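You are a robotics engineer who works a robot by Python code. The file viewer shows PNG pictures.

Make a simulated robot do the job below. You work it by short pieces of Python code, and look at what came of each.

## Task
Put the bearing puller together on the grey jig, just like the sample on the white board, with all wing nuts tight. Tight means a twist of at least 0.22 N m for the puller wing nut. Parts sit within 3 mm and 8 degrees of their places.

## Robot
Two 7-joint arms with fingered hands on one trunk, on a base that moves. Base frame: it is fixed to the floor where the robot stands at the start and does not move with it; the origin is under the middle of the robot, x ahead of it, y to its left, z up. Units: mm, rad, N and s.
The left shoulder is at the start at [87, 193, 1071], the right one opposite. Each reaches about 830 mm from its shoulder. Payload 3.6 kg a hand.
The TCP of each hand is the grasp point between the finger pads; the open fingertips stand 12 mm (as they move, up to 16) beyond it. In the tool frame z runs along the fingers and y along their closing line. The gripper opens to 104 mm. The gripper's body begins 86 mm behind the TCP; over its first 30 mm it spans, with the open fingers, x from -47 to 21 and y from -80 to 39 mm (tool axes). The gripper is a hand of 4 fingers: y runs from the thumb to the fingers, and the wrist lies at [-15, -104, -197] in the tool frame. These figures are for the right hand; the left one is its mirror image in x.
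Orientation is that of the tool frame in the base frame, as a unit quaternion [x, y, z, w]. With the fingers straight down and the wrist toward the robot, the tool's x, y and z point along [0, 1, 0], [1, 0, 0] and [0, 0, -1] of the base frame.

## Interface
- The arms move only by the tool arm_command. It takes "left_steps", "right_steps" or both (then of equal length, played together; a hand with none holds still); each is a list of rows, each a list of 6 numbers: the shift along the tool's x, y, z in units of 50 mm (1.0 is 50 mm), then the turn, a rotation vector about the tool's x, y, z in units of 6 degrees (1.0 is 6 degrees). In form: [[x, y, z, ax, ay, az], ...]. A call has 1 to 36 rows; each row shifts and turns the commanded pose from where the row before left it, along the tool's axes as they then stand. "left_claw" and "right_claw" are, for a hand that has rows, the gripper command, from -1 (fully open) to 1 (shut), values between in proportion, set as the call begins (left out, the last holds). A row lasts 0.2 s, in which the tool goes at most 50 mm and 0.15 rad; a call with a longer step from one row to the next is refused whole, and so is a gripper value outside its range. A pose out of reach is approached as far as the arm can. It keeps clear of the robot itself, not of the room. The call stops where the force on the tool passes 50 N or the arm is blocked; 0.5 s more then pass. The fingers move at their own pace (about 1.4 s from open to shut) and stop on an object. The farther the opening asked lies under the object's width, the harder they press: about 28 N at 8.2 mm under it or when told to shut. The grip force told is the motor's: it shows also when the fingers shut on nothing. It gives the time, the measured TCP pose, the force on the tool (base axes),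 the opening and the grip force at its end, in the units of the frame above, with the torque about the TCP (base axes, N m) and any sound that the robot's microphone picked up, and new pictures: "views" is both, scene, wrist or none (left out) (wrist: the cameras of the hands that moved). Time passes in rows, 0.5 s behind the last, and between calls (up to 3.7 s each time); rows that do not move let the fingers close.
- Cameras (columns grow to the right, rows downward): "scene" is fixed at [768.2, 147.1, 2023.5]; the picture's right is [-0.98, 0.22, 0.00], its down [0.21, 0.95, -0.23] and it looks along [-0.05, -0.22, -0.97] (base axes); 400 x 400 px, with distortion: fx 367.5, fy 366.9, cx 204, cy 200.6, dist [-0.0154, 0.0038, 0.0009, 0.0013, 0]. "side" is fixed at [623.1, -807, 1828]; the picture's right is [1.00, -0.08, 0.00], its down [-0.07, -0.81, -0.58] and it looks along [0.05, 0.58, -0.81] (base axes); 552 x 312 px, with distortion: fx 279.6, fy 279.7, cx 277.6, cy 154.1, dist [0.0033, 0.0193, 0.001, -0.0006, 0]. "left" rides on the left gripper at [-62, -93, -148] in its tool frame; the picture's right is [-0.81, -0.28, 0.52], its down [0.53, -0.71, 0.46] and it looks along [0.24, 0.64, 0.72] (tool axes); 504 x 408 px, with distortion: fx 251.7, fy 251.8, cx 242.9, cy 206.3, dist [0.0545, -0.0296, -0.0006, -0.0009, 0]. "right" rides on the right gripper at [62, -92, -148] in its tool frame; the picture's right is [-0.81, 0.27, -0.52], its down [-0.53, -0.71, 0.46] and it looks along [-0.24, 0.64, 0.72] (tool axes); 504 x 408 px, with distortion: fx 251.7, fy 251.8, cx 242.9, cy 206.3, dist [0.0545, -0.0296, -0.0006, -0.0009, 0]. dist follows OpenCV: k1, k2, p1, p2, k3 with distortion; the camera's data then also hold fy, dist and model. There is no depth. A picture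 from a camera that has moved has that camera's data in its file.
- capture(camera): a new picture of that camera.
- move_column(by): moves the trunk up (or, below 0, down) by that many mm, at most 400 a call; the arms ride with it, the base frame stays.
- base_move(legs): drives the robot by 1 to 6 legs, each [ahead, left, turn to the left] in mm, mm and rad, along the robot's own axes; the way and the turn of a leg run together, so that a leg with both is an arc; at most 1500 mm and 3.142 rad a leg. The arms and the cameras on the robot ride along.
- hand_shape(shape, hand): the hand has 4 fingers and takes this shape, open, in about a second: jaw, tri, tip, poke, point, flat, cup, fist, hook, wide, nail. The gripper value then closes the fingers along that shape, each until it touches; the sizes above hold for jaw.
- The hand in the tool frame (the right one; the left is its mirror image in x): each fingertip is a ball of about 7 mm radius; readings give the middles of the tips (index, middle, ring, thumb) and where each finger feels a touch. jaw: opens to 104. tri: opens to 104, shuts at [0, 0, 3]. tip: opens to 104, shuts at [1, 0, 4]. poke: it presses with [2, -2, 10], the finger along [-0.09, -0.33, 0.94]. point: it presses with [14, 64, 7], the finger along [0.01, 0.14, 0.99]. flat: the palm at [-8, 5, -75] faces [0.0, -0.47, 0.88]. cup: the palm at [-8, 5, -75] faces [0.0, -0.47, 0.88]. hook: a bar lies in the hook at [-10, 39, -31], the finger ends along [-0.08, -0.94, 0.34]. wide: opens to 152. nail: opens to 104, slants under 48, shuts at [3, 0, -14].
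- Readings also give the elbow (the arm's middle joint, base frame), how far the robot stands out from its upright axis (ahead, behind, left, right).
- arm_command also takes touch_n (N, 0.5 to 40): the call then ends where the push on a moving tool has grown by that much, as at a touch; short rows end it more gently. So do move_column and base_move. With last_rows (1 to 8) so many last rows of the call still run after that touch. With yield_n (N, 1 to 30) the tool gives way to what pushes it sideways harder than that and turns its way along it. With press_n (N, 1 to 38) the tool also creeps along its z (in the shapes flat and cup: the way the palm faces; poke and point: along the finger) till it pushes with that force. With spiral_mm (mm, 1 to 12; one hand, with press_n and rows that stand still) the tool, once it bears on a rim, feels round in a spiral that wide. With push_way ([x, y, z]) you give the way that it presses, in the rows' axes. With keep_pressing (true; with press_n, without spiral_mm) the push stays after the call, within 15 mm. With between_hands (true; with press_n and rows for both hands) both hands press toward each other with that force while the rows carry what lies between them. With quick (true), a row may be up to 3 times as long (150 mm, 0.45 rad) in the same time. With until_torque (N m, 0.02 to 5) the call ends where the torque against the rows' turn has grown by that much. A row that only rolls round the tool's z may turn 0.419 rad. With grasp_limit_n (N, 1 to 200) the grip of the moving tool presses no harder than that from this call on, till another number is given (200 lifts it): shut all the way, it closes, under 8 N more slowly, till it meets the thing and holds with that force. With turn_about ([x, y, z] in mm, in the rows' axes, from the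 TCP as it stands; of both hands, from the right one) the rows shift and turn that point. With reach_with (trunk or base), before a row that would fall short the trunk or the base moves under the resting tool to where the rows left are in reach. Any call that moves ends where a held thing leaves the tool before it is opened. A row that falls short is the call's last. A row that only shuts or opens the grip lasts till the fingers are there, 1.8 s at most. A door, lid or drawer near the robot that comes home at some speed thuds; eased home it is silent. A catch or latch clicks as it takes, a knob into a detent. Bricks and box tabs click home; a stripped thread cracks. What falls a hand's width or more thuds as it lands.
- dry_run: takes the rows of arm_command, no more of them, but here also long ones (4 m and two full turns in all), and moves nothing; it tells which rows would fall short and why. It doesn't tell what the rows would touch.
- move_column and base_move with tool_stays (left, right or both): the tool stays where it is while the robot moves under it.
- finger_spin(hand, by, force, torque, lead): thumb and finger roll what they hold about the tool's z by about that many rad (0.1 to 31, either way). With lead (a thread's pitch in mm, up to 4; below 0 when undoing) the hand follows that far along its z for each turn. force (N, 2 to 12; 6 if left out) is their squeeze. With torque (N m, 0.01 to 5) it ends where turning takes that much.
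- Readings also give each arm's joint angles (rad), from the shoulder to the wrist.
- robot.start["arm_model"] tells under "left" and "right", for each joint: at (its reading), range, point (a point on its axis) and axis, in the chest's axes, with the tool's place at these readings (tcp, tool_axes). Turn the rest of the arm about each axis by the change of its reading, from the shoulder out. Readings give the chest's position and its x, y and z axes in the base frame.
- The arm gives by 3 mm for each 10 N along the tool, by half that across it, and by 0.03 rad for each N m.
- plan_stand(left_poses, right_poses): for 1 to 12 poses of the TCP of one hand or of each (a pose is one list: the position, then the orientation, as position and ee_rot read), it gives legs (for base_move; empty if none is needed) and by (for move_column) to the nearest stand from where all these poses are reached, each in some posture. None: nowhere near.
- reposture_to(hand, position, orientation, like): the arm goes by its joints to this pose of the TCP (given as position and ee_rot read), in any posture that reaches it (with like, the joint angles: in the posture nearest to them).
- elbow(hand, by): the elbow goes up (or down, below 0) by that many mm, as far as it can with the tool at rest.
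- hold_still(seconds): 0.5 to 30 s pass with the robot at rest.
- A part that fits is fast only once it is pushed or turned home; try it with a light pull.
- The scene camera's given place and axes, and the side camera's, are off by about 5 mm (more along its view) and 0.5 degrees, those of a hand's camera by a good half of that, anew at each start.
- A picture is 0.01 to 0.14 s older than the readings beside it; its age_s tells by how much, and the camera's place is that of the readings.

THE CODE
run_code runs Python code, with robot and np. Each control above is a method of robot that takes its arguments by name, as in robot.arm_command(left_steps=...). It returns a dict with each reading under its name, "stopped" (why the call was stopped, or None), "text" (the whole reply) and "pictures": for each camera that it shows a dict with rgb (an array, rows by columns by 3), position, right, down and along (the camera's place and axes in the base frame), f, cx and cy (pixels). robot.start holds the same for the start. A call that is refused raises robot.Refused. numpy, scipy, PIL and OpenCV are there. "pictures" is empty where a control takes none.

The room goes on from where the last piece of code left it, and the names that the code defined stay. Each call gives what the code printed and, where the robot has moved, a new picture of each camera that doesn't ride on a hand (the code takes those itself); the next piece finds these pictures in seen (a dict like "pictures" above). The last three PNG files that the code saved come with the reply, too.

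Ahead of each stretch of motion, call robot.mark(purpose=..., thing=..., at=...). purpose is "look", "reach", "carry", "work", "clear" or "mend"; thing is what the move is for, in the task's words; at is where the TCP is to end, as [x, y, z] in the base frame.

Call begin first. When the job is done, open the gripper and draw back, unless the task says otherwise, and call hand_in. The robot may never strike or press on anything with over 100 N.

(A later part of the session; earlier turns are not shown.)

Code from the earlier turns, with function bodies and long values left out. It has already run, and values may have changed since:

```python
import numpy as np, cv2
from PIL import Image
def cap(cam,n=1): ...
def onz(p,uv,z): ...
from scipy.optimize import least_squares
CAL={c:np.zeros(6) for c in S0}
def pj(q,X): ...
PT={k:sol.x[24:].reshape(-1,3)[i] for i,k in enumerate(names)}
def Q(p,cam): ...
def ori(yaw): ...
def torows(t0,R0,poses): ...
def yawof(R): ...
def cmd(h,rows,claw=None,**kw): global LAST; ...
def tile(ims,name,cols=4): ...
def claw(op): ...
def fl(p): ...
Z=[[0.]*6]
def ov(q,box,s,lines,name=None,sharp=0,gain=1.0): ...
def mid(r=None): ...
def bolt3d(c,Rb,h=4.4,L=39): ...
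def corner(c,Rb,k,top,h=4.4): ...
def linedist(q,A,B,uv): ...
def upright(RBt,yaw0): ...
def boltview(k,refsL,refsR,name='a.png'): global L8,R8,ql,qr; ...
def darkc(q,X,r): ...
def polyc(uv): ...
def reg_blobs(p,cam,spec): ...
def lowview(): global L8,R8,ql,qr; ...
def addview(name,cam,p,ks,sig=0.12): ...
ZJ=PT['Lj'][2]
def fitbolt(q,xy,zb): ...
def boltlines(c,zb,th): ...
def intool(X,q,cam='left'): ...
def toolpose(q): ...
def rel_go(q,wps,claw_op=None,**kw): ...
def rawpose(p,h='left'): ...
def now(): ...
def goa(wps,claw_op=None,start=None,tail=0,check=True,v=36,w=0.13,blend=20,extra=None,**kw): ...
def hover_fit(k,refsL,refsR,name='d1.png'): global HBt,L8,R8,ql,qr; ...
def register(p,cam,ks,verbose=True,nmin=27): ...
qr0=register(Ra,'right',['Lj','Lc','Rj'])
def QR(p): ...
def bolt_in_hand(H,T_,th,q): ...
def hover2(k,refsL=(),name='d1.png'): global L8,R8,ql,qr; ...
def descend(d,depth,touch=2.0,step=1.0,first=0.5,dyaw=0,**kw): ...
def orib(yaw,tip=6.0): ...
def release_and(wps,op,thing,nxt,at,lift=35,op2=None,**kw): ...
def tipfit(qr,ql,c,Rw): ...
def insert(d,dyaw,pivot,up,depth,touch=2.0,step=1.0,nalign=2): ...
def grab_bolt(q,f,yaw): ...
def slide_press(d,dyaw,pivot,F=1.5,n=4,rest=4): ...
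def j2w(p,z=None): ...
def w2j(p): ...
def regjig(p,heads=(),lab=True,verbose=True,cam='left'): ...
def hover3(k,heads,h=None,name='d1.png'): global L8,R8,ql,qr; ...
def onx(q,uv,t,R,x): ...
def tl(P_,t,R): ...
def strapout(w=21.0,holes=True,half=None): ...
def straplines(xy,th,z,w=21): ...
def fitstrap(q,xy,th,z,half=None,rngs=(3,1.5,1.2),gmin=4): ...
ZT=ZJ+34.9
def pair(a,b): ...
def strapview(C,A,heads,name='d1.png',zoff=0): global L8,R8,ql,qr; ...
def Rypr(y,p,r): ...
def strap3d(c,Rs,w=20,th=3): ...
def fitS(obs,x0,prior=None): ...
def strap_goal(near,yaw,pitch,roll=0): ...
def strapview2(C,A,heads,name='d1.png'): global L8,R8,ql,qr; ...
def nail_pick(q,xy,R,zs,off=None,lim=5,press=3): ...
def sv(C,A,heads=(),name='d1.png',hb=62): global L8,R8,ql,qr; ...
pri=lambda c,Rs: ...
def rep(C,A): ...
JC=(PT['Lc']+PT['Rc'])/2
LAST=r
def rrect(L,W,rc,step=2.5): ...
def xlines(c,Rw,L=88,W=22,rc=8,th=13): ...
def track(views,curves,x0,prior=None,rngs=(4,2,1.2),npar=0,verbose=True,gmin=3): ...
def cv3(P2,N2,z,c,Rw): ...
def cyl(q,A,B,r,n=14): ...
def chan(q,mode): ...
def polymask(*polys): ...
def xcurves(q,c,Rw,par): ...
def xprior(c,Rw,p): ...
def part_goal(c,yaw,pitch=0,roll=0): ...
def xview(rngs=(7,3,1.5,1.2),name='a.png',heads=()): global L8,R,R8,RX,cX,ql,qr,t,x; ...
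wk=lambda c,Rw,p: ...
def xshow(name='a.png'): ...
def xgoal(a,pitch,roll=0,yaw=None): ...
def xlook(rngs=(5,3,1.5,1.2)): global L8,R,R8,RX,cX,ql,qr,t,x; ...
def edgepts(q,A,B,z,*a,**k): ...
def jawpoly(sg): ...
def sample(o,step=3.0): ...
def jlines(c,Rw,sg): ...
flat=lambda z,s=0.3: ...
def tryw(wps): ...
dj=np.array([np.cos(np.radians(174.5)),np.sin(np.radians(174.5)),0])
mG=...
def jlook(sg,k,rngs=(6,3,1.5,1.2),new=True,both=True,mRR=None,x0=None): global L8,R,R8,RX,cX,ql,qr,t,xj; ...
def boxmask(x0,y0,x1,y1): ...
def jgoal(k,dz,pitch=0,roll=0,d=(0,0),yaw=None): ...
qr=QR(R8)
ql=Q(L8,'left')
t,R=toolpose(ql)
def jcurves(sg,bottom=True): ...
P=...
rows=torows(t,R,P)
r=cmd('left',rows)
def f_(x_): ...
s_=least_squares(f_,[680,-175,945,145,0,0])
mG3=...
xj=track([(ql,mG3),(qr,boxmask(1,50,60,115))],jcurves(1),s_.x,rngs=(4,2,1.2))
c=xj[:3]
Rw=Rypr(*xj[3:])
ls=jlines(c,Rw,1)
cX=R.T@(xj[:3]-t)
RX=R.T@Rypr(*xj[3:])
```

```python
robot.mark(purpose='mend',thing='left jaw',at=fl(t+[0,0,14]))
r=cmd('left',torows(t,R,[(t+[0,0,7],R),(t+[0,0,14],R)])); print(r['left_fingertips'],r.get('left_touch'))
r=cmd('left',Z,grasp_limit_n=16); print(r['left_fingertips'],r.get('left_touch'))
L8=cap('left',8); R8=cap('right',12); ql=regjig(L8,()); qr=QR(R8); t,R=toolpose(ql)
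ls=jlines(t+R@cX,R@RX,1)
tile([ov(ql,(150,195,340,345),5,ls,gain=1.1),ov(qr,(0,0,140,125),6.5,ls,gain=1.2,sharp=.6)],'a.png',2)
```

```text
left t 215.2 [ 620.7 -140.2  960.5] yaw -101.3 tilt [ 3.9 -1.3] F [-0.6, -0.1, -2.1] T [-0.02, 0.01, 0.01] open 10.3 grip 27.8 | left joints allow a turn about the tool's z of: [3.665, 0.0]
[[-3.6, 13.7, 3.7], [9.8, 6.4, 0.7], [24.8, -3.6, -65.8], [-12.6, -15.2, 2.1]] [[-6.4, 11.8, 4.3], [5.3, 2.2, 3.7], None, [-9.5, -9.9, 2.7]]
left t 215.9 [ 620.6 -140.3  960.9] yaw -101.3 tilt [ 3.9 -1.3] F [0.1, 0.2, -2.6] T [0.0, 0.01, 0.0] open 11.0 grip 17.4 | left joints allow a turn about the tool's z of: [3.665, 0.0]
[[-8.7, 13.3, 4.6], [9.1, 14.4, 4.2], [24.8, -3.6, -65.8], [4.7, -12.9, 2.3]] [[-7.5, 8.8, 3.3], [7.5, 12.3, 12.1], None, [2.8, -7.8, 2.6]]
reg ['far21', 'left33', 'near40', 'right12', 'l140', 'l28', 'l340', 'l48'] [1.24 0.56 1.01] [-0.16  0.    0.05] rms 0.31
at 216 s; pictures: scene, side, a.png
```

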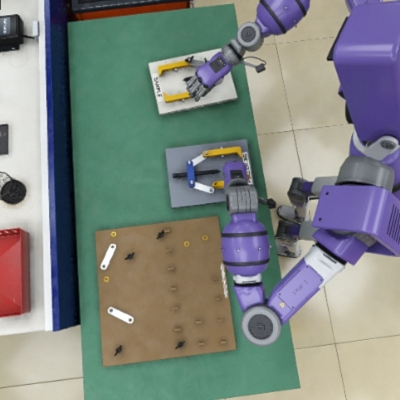

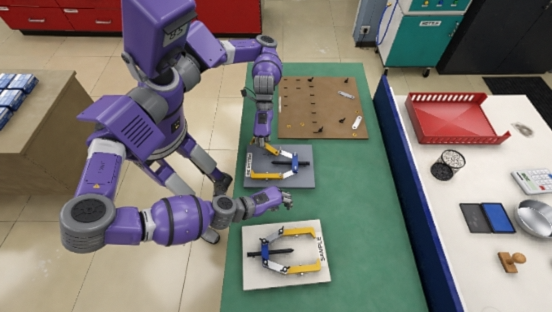

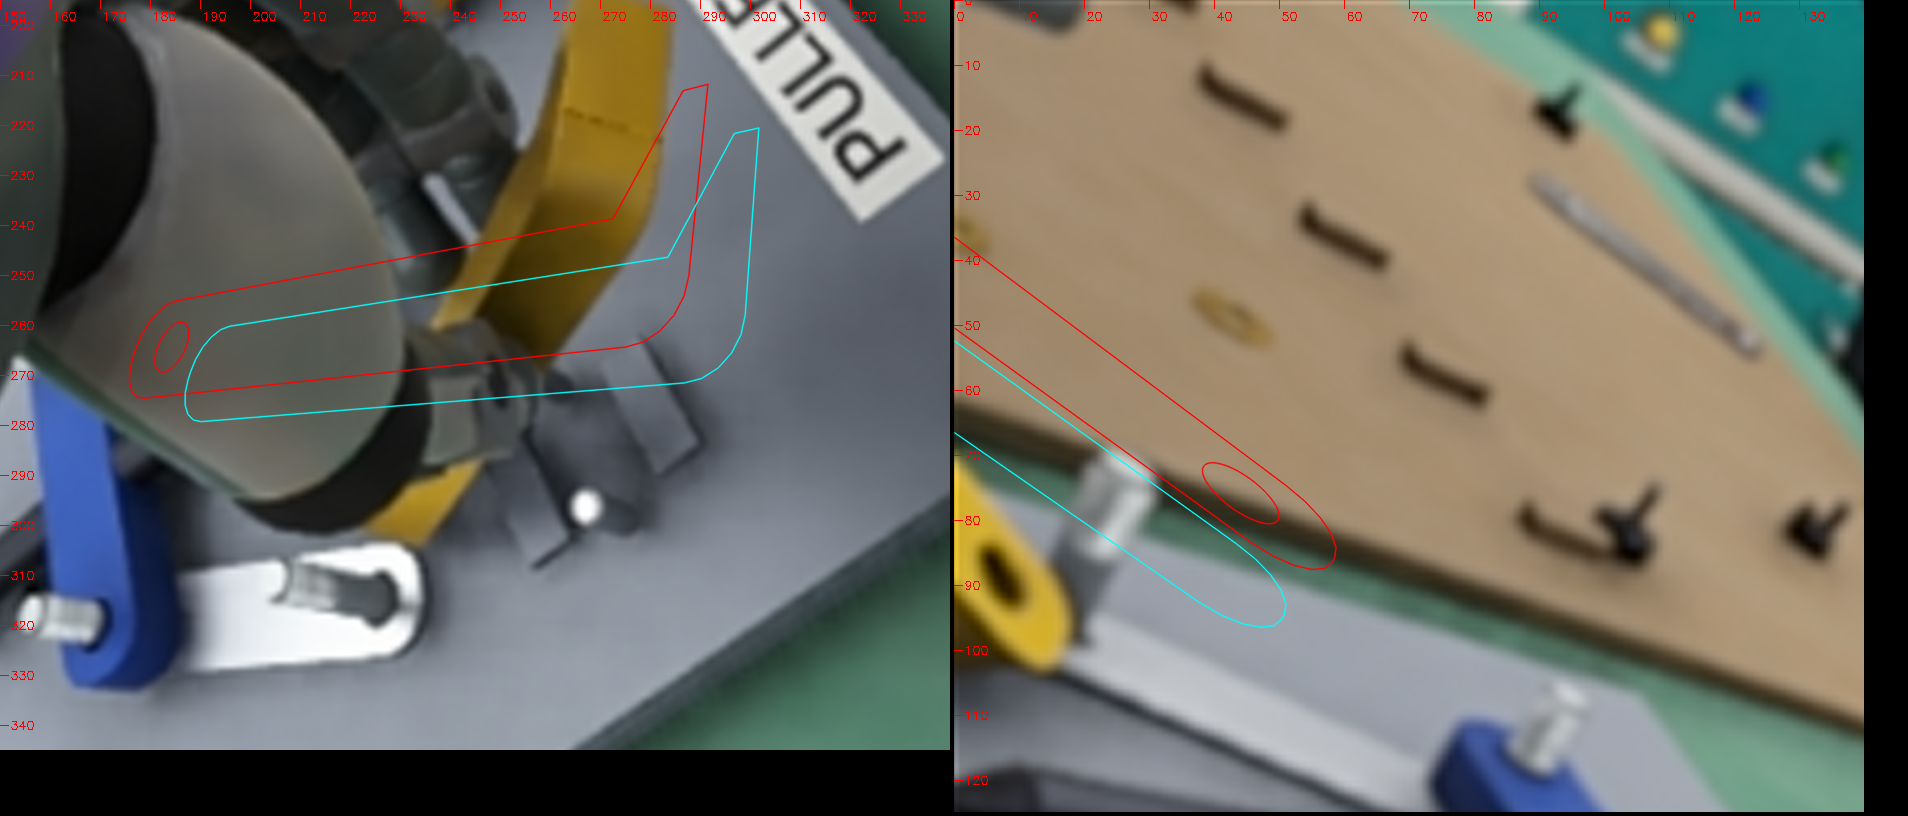

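```python
Image.fromarray(cv2.resize(L8['rgb'][130:360,130:380],None,fx=4.5,fy=4.5,interpolation=cv2.INTER_CUBIC)).save('b.png')
def f_(x_):
    c=x_[:3]; Rw=Rypr(*x_[3:])
    return np.r_[pj(qr,c)[0]-[7.3,88.3],(pj(ql,c+Rw@[112,3,0])[0]-[262.5,217.5]),(pj(ql,c+Rw@[112,3,-13])[0]-[282,222.5]),
      (R.T@(c+Rw@[72,0,-4]-t)-[-2,0,3])/[6,2,3]]
s_=least_squares(f_,[665,-160,915,165,-45,0]); print(s_.x.round(1),s_.fun.round(1))
mG4=polymask([(0,0),(200,140),(254,205),(254,226),(243,245),(236,258),(250,258),(258,270),(258,285),(236,289),(222,300),(205,304),(190,300),(150,265),(0,265)],[(190,304),(240,304),(240,330),(190,330)])
xj=track([(ql,mG4),(qr,boxmask(1,60,25,110))],jcurves(1),s_.x,rngs=(4,2,1.2)); c=xj[:3]; Rw=Rypr(*xj[3:]); ls=jlines(c,Rw,1)
S=cap('side',12); qs_=Q(S,'side') if 'side' in CAL else S
tile([ov(ql,(150,165,340,345),4.5,ls,gain=1.1),ov(qr,(0,40,70,125),8,ls,gain=1.2,sharp=.6),ov(qs_,(245,130,290,175),10,ls,sharp=.6)],'a.png',3)
for nm,tp in zip(('index','middle','thumb'),np.array(LAST['left_fingertips'])[[0,1,3]]): print(nm,(Rw.T@(t+R@tp-c)).round(1))
o=jawpoly(1); B=np.c_[o,np.full(len(o),-13)]@Rw.T+c; k=B[:,2].argmin(); print('lowest',B[k].round(1),w2j(B[k][None]).round(1),'hook end',(c+Rw@[112,0,0]).round(1))
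```

```text
[ 674.6 -160.3  917.3  159.9  -38.8  -15.1] [-0.  -0.   0.   0.  -0.   0.   0.   0.2  0. ]
n [[53, 0], [12, 20]] med 0.76 x [ 675.53 -159.87  916.5   162.45  -38.1   -20.49] sd [0.2  0.19 0.23 0.37 0.19 0.39]
index [76.  12.5 -3.4]
middle [63.1  7.5  7.8]
thumb [ 69.8 -16.3  -4.8]
lowest [ 676.8 -158.8  898.8] [[-72.3  47.4]] hook end [ 591.5 -133.3  985.6]
at 216 s; pictures: b.png
```

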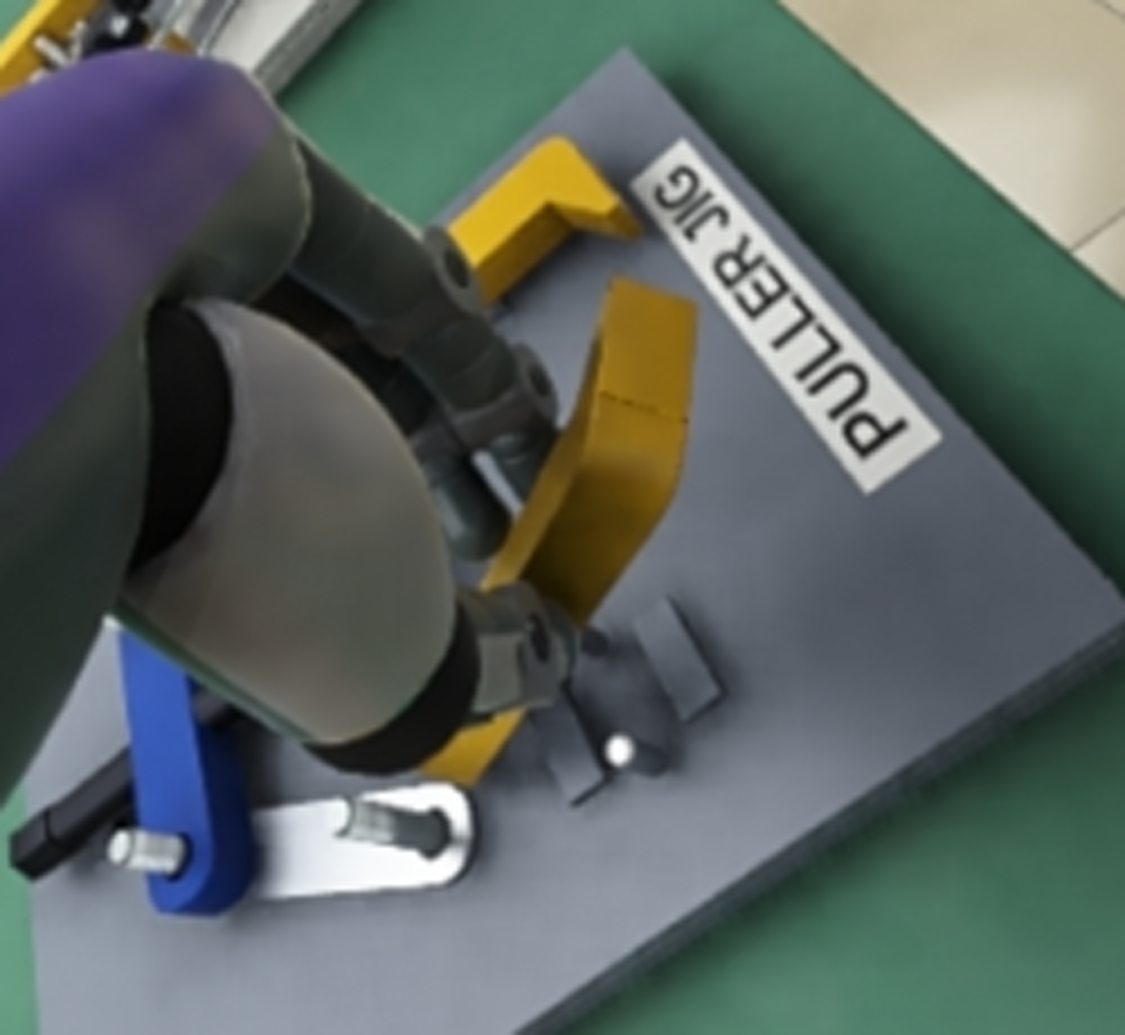

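```python
piv=np.array([-2,0,3.3]); p0=t+R@piv; E0=np.array([678.5,-157.5,898.5]); Lr=np.linalg.norm(p0-E0); print(p0,Lr)
E=np.array([688,-180,ZJ]); dirv=np.array([np.cos(np.radians(177)),np.sin(np.radians(177)),0]); Rn=ori(-93)
def arc(h): return E+dirv*np.sqrt(Lr**2-h**2)+[0,0,h]-Rn@piv
wps=[(arc(p0[2]-ZJ-3),Rn),(arc(42),Rn),(arc(28),Rn),(arc(17),Rn)]
print([w[0].round(0) for w in wps])
x_=robot.dry_run(left_steps=torows(t,R,wps+[(arc(8),Rn),(arc(8)+[10,0,0],Rn)])); print(x_['text'][:200])
robot.mark(purpose='mend',thing='left jaw',at=fl(arc(8)))
r=goa(wps,start=(t,R),v=13,blend=6); print(r['left_fingertips'],r.get('left_touch'))
L8=cap('left',8); R8=cap('right',12); ql=regjig(L8,()); qr=QR(R8); t,R=toolpose(ql)
ls=jlines(E+dirv*12+[0,0,14],Rypr(177,-6,0),1)
tile([ov(ql,(150,165,340,345),5,ls,gain=1.1),ov(qr,(0,60,120,190),7,ls,gain=1.2,sharp=.6)],'a.png',2)
```

```text
[ 619.937818   -138.74683935  959.12913864] 86.35451724217813
[array([ 627., -177.,  959.]), array([ 615., -176.,  943.]), array([ 608., -176.,  929.]), array([ 605., -176.,  918.])]
every row is in reach
left fingertips at the last pose, as now bent (base frame): [[604.0, -189.0, 904.0], [621.0, -191.0, 903.0], [638.0, -174.0, 974.0], [619.0, -164.0, 906.0]]
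left t 218.0 [ 607.8 -174.2  924.5] yaw -93.1 tilt [ 0.34 -0.01] F [-1.0, -0.1, -0.4] T [0.01, -0.01, 0.0] open 0.0 grip 6.4 | left joints allow a turn about the tool's z of: [3.665, -0.349] / stopped in row 8 (left hand): the held thing left the tool; the commanded pose is now the measured one
[[-8.8, 6.9, 4.5], [8.5, 4.4, 4.6], [25.2, -7.5, -55.1], [0.4, -7.6, 3.0]] None
reg ['far11', 'left17', 'near40', 'right11', 'l123', 'l28', 'l340', 'l48'] [ 0.33  0.97 -0.29] [ 0.03 -0.01  0.03] rms 0.36
at 218 s; pictures: scene, side, a.png
```

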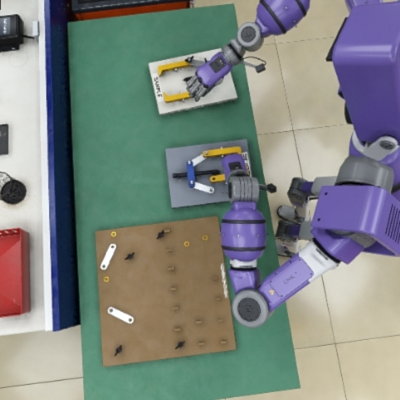

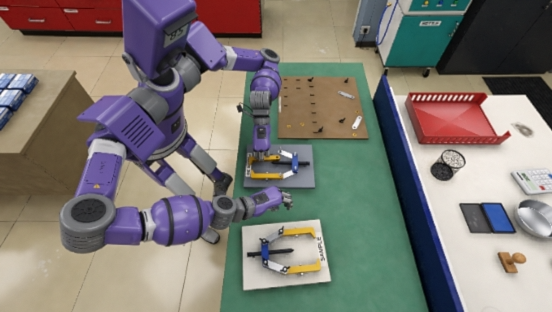

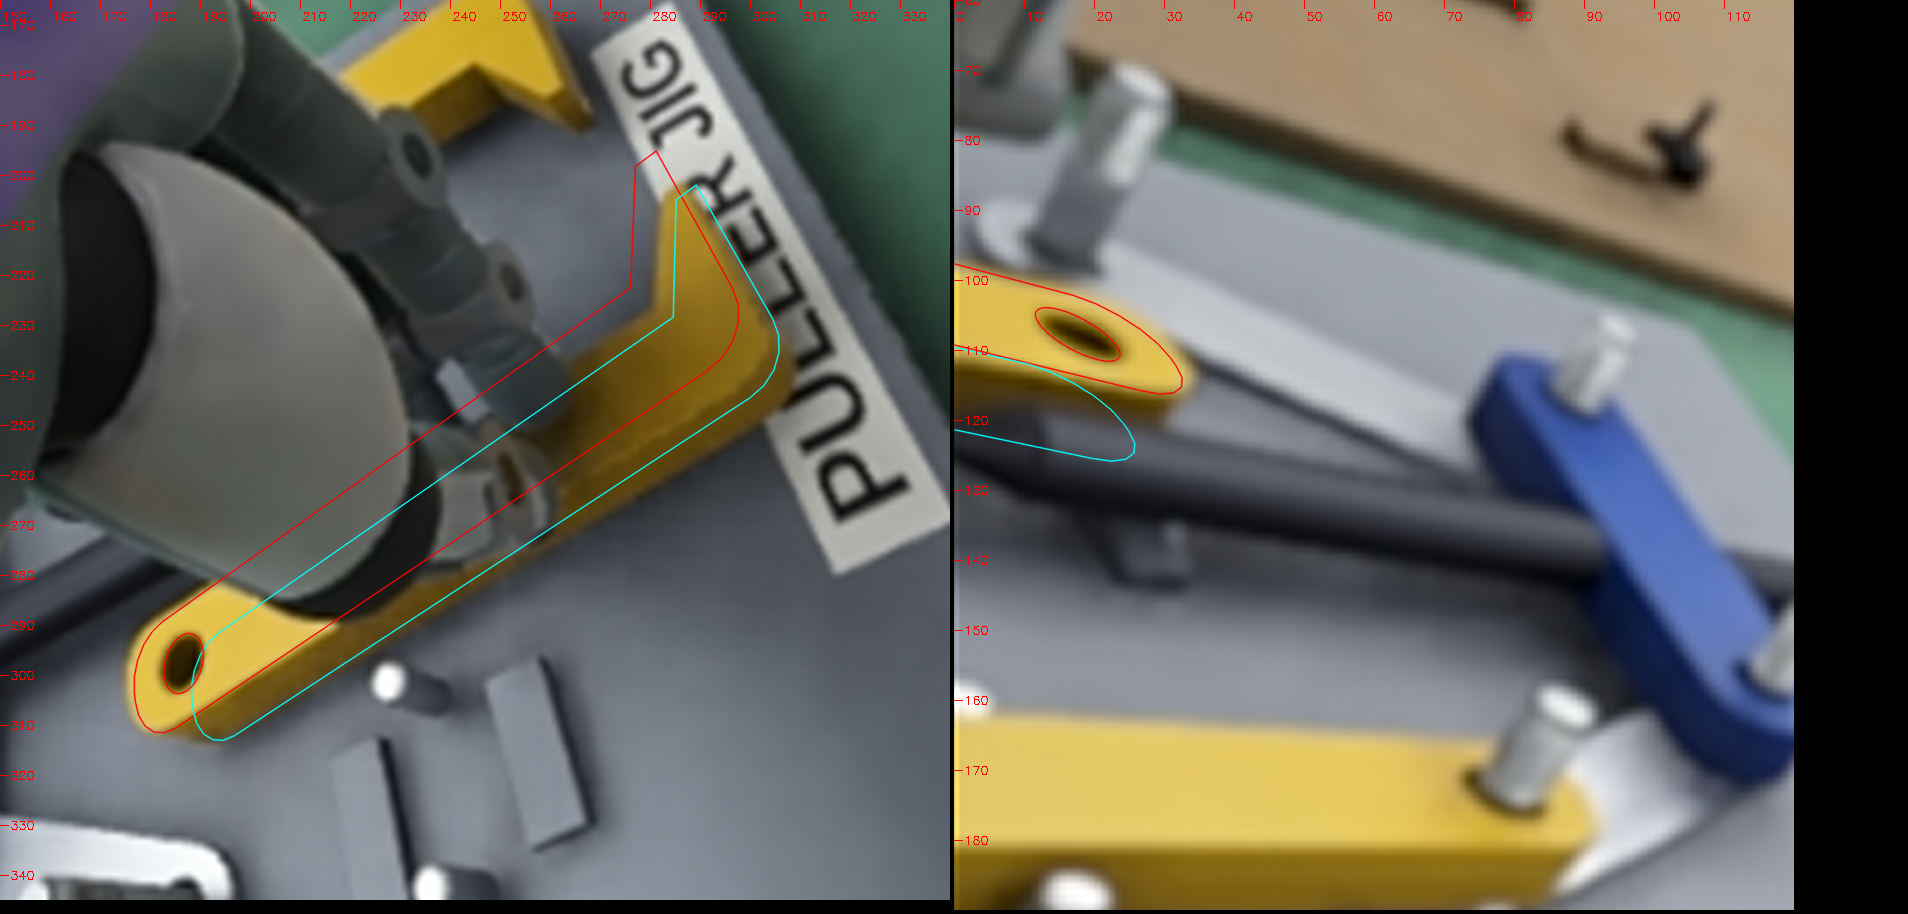

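```python
mG5=polymask([(0,0),(200,140),(256,205),(266,238),(266,252),(262,276),(236,283),(218,294),(200,286),(184,278),(150,262),(0,262)])
xj=track([(ql,mG5),(qr,boxmask(1,92,40,117))],jcurves(1),[676.5,-180,ZJ+13,177,0,0],prior=flat(ZJ+13,0.4),rngs=(5,3,1.5,1.2)); c=xj[:3]; Rw=Rypr(*xj[3:]); ls=jlines(c,Rw,1)
tile([ov(ql,(150,165,340,345),5,ls,gain=1.1),ov(qr,(0,60,120,190),7,ls,gain=1.2,sharp=.6)],'a.png',2)
PIN=[onz(ql,np.array([u],float),ZJ+15.5)[0] for u in((227.5,301),(236,342))]; PINb=onz(ql,np.array([(236.5,305.5)]),ZJ)[0]
print(PIN,PINb)
inp=lambda X:(Rw.T@(np.array(X,float)-c)).round(1)
print('inner pin',inp(PIN[0]),'pad corners',[inp(onz(ql,np.array([u],float),ZJ+3)[0]) for u in((247,302),(257.5,296),(216,317),(225,312))],'spindle tip',inp(np.r_[JC[:2]+97*dj[:2],907]))
```

```text
n [[69, 20], [12, 20]] med 0.53 x [ 6.7625e+02 -1.7966e+02  9.1174e+02  1.7698e+02 -9.1000e-01  1.0000e-02] sd [0.11 0.1  0.13 0.23 0.38 0.11]
[array([ 639.63510277, -156.35615348,  912.9416125 ]), array([ 642.33389657, -128.67153066,  912.9416125 ])] [ 641.61428738 -156.6276836   897.4416125 ]
inner pin [ 37.8 -21.3   0.6] pad corners [array([ 46.6, -24. , -12. ]), array([ 56.4, -23.9, -12.2]), array([ 17. , -22.4, -11.6]), array([ 26. , -22.5, -11.7])] spindle tip [27.2 25.4 -5.2]
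at 218 s; pictures: a.png
```

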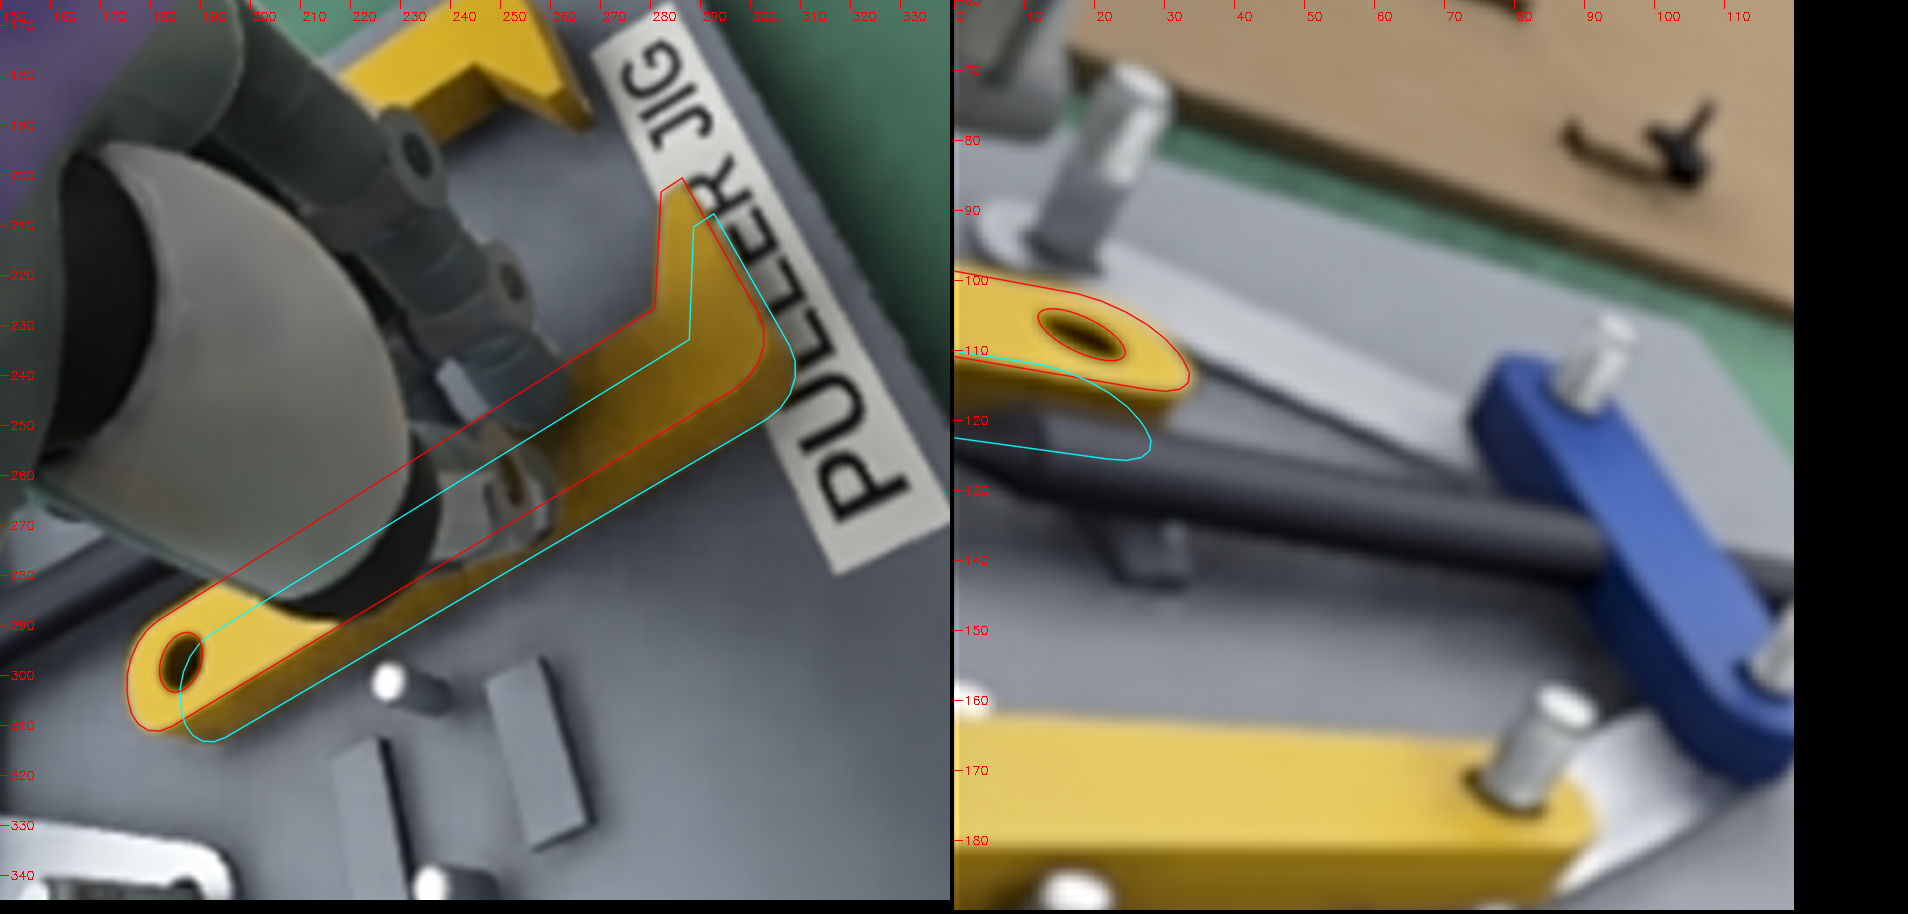

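```python
Rw=Rypr(xj[3],0,0); g=np.r_[xj[:2],ZJ+13.2]+58.5*Rw[:,0]; Rn=ori(xj[3]+90-360); goal=g-Rn@[0,-0.8,-0.3]; print(t,goal)
robot.mark(purpose='mend',thing='left jaw',at=fl(goal))
P=[(t+(goal-t)*[u,u,0]-[0,0,k],Rn) for u,k in((.35,0),(.75,0),(1,0.5),(1,1.5))]
D=t[2]-goal[2]; P+=[(np.r_[goal[:2],t[2]-k],Rn) for k in np.linspace(1.5,D,5)[1:]]
r=cmd('left',torows(t,R,P),claw=claw(26),touch_n=3); print(r['left_fingertips'],r.get('left_touch'))
L8=cap('left',6); ql=regjig(L8,()); t,R=toolpose(ql)
xj=track([(ql,mG)],jcurves(1),xj,prior=flat(ZJ+13.2,1),rngs=(3,1.5,1.2)); cl=R.T@(xj[:3]+58.5*Rypr(*xj[3:])[:,0]-t); print(cl,t)
ov(ql,(150,170,370,340),5,jlines(xj[:3],Rypr(*xj[3:]),1),'a.png')
```

```text
[ 607.82015721 -173.96449491  924.32684982] [ 617.79078335 -177.37666905  910.3416125 ]
left t 220.0 [ 617.  -179.2  910.2] yaw -93.1 tilt [ 0.23 -0.12] F [-0.1, -1.2, 1.8] T [0.0, 0.0, 0.03] open 23.6 grip 0.0 | left joints allow a turn about the tool's z of: [3.665, -1.222]
[[-9.7, 19.0, 3.9], [8.9, 19.7, 4.0], [25.2, -7.5, -55.1], [0.6, -20.4, 2.6]] [[-11.1, 20.3, 13.1], None, None, None]
reg ['far8', 'left12', 'near40', 'right12', 'l123', 'l28', 'l340', 'l48'] [ 0.3   0.48 -0.  ] [-0.01 -0.01  0.01] rms 0.23
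n [[53, 13]] med 0.69 x [ 6.7657e+02 -1.8004e+02  9.1121e+02  1.7735e+02 -2.0000e-02 -0.0000e+00] sd [0.17 0.2  0.28 0.12 0.12 0.11]
[ 0.85971164 -0.80965903 -0.77157172] [ 617.23541856 -178.10040202  910.4629286 ]
at 220 s; pictures: scene, side, a.png
```

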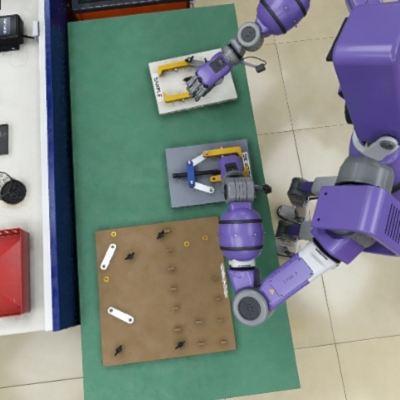

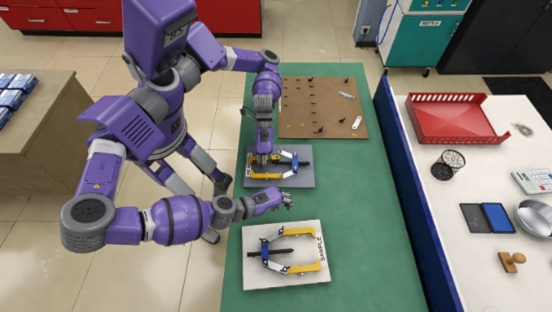

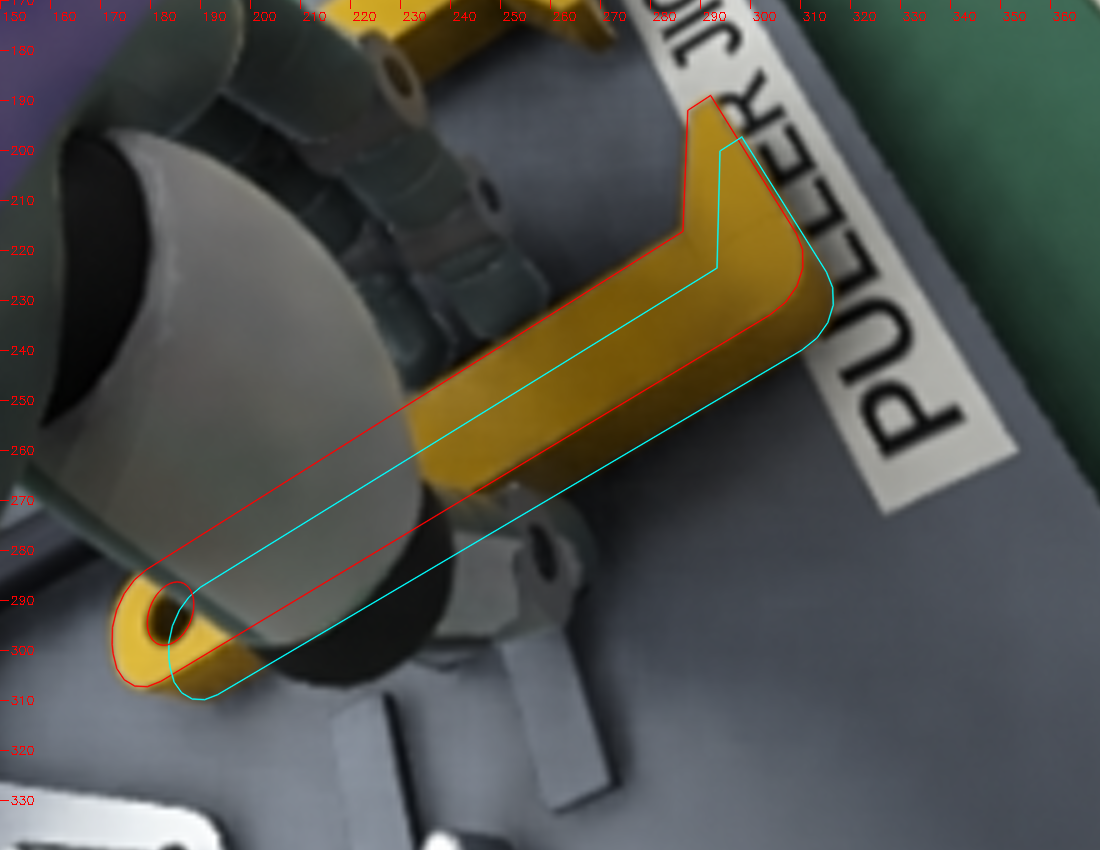

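```python
r=cmd('left',Z*2,claw=1,grasp_limit_n=15); print(r['left_fingertips'],r.get('left_touch'))
L8=cap('left',8); ql=regjig(L8,()); t,R=toolpose(ql)
xj=track([(ql,mG)],jcurves(1),xj,prior=flat(ZJ+13.4,1),rngs=(3,1.5,1.2)); cX=R.T@(xj[:3]-t); RX=R.T@Rypr(*xj[3:]); print(cX)
assert r['left_finger_force']>12 and r['left_opening']>10
pg,Rg=jgoal('Lj',7,1.0,0,(-0.3,0))
robot.mark(purpose='carry',thing='left jaw',at=fl(pg-[0,0,38]))
r=goa([(np.r_[t[:2],pg[2]+3],R),(pg+[0,0,4],Rg),(pg,Rg)],start=(t,R),v=15,blend=8); print(r['left_fingertips'],r.get('left_touch'))
jlook(1,'Lj',rngs=(6,3,1.5,1.2),mRR=boxmask(1,35,55,80))
```

```text
left t 220.9 [ 617.1 -179.1  910.3] yaw -93.1 tilt [ 0.34 -0.01] F [-0.6, 0.6, 2.4] T [-0.01, 0.04, 0.0] open 13.7 grip 15.4 | left joints allow a turn about the tool's z of: [3.665, -1.222]
[[-8.8, 12.7, 3.6], [8.3, 12.9, 4.2], [24.9, -6.3, -56.3], [-0.6, -17.8, 3.2]] [[-8.6, 10.1, 7.4], [8.7, 6.7, 3.6], None, [-1.0, -13.8, 5.0]]
reg ['far10', 'left13', 'near40', 'right12', 'l123', 'l28', 'l340', 'l48'] [0.34 0.49 0.14] [ 0.02 -0.   -0.01] rms 0.27
n [[52, 14]] med 0.61 x [ 6.7665e+02 -1.7969e+02  9.1104e+02  1.7702e+02 -2.0000e-02 -0.0000e+00] sd [0.15 0.18 0.24 0.11 0.12 0.11]
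[59.35017874 -1.55927133 -0.29076767]
left t 222.7 [ 630.7 -142.4  949.3] yaw -95.5 tilt [ 0.91 -0.16] F [-0.7, -0.4, -2.8] T [0.03, -0.02, 0.0] open 10.7 grip 14.9 | left joints allow a turn about the tool's z of: [3.665, -0.175]
[[-9.4, 12.8, 4.9], [8.3, 12.9, 4.2], [24.5, -4.8, -65.2], [0.0, -16.5, 3.3]] [[-9.1, 8.2, 5.0], [8.9, 7.5, 4.2], None, [-0.3, -10.5, 3.3]]
reg ['far18', 'left40', 'near40', 'right15', 'l140', 'l28', 'l340', 'l48'] [ 0.6   0.74 -0.28] [ 0.01 -0.04 -0.06] rms 0.27
n [[52, 11], [26, 20]] med 0.8 x [ 6.9169e+02 -1.4847e+02  9.5316e+02  1.7352e+02  2.0400e+00 -4.2000e-01] sd [0.1  0.16 0.13 0.23 0.38 1.18]
hole bottom - tip [-0.1 -0.8  7.8] in tool [59.5  0.5 -1.1] tilt in hand [1.2 0.5]
at 223 s; pictures: scene, side, a.png
```

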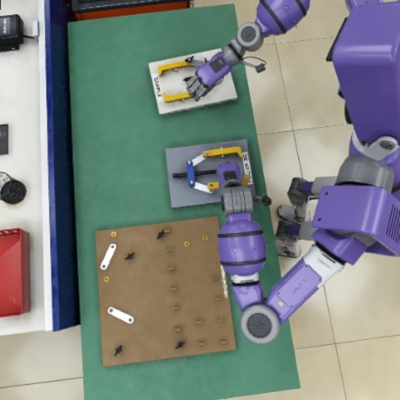

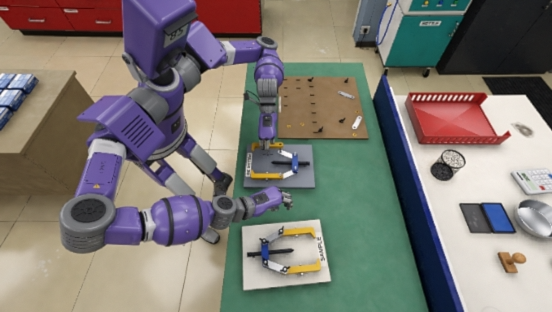

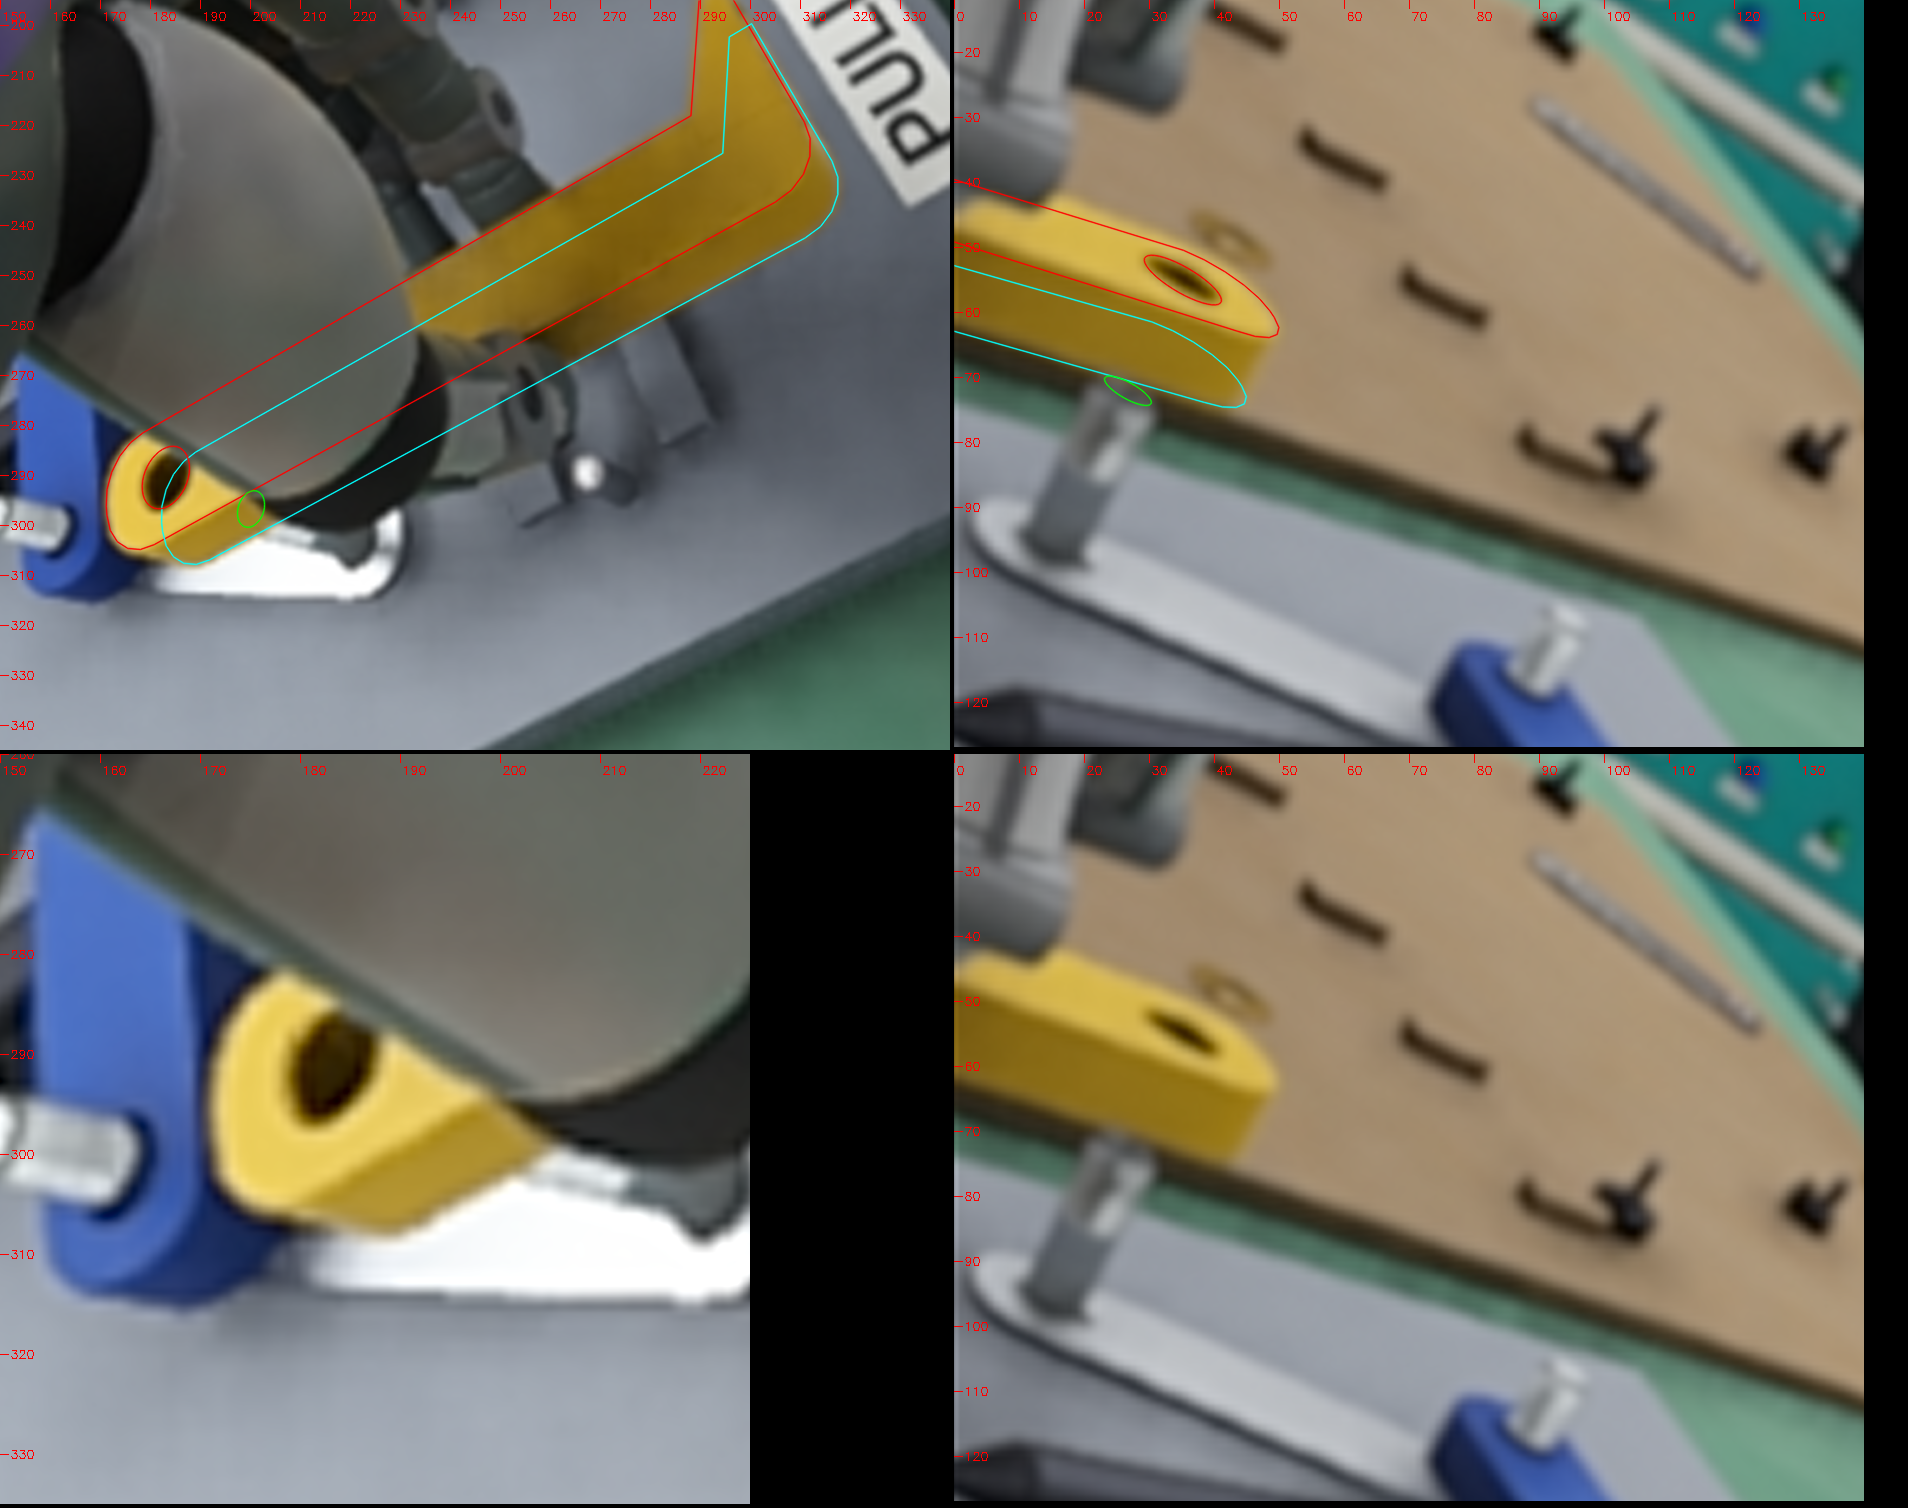

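```python
d=np.array([-0.2,0.6,0]); t0,R0=t,R
ks=(1.5,4,6.5,8.5,11,15,19,23,26,28.5,30.5,32)
r=cmd('left',torows(t0,R0,[(t0+d-[0,0,k],R0) for k in ks]),touch_n=2.5); print(r['left_fingertips'],r.get('left_touch'))
jlook(1,'Lj',rngs=(5,2,1.2),both=False)
```

```text
left t 225.4 [ 631.9 -144.   924.1] yaw -96.0 tilt [ 0.79 -0.16] F [0.3, 0.2, -1.7] T [-0.01, -0.01, 0.02] open 10.9 grip 15.1 | left joints allow a turn about the tool's z of: [3.665, -0.349] / stopped in row 11 (left hand): the force on the tool changed by as much as was asked; the commanded pose now lies on the row's line, as far along as the tool got
[[-9.4, 12.8, 4.9], [8.3, 12.9, 4.2], [24.5, -4.8, -65.2], [0.0, -16.5, 3.3]] [[-9.0, 8.4, 5.3], [9.2, 9.2, 5.3], None, [0.2, -10.6, 3.2]]
reg ['far13', 'left38', 'near40', 'right12', 'l140', 'l28', 'l340', 'l48'] [ 0.65 -0.09 -0.67] [-0.09  0.13  0.07] rms 0.3
n [[50, 5]] med 0.55 x [ 691.69 -149.59  926.19  172.87    1.19   -1.2 ] sd [0.13 0.34 0.27 0.33 0.53 1.72]
hole bottom - tip [ -0.3  -1.8 -19.1] in tool [59.5  0.3 -0.8] tilt in hand [0.3 1.1]
at 225 s; pictures: scene, side, a.png
```

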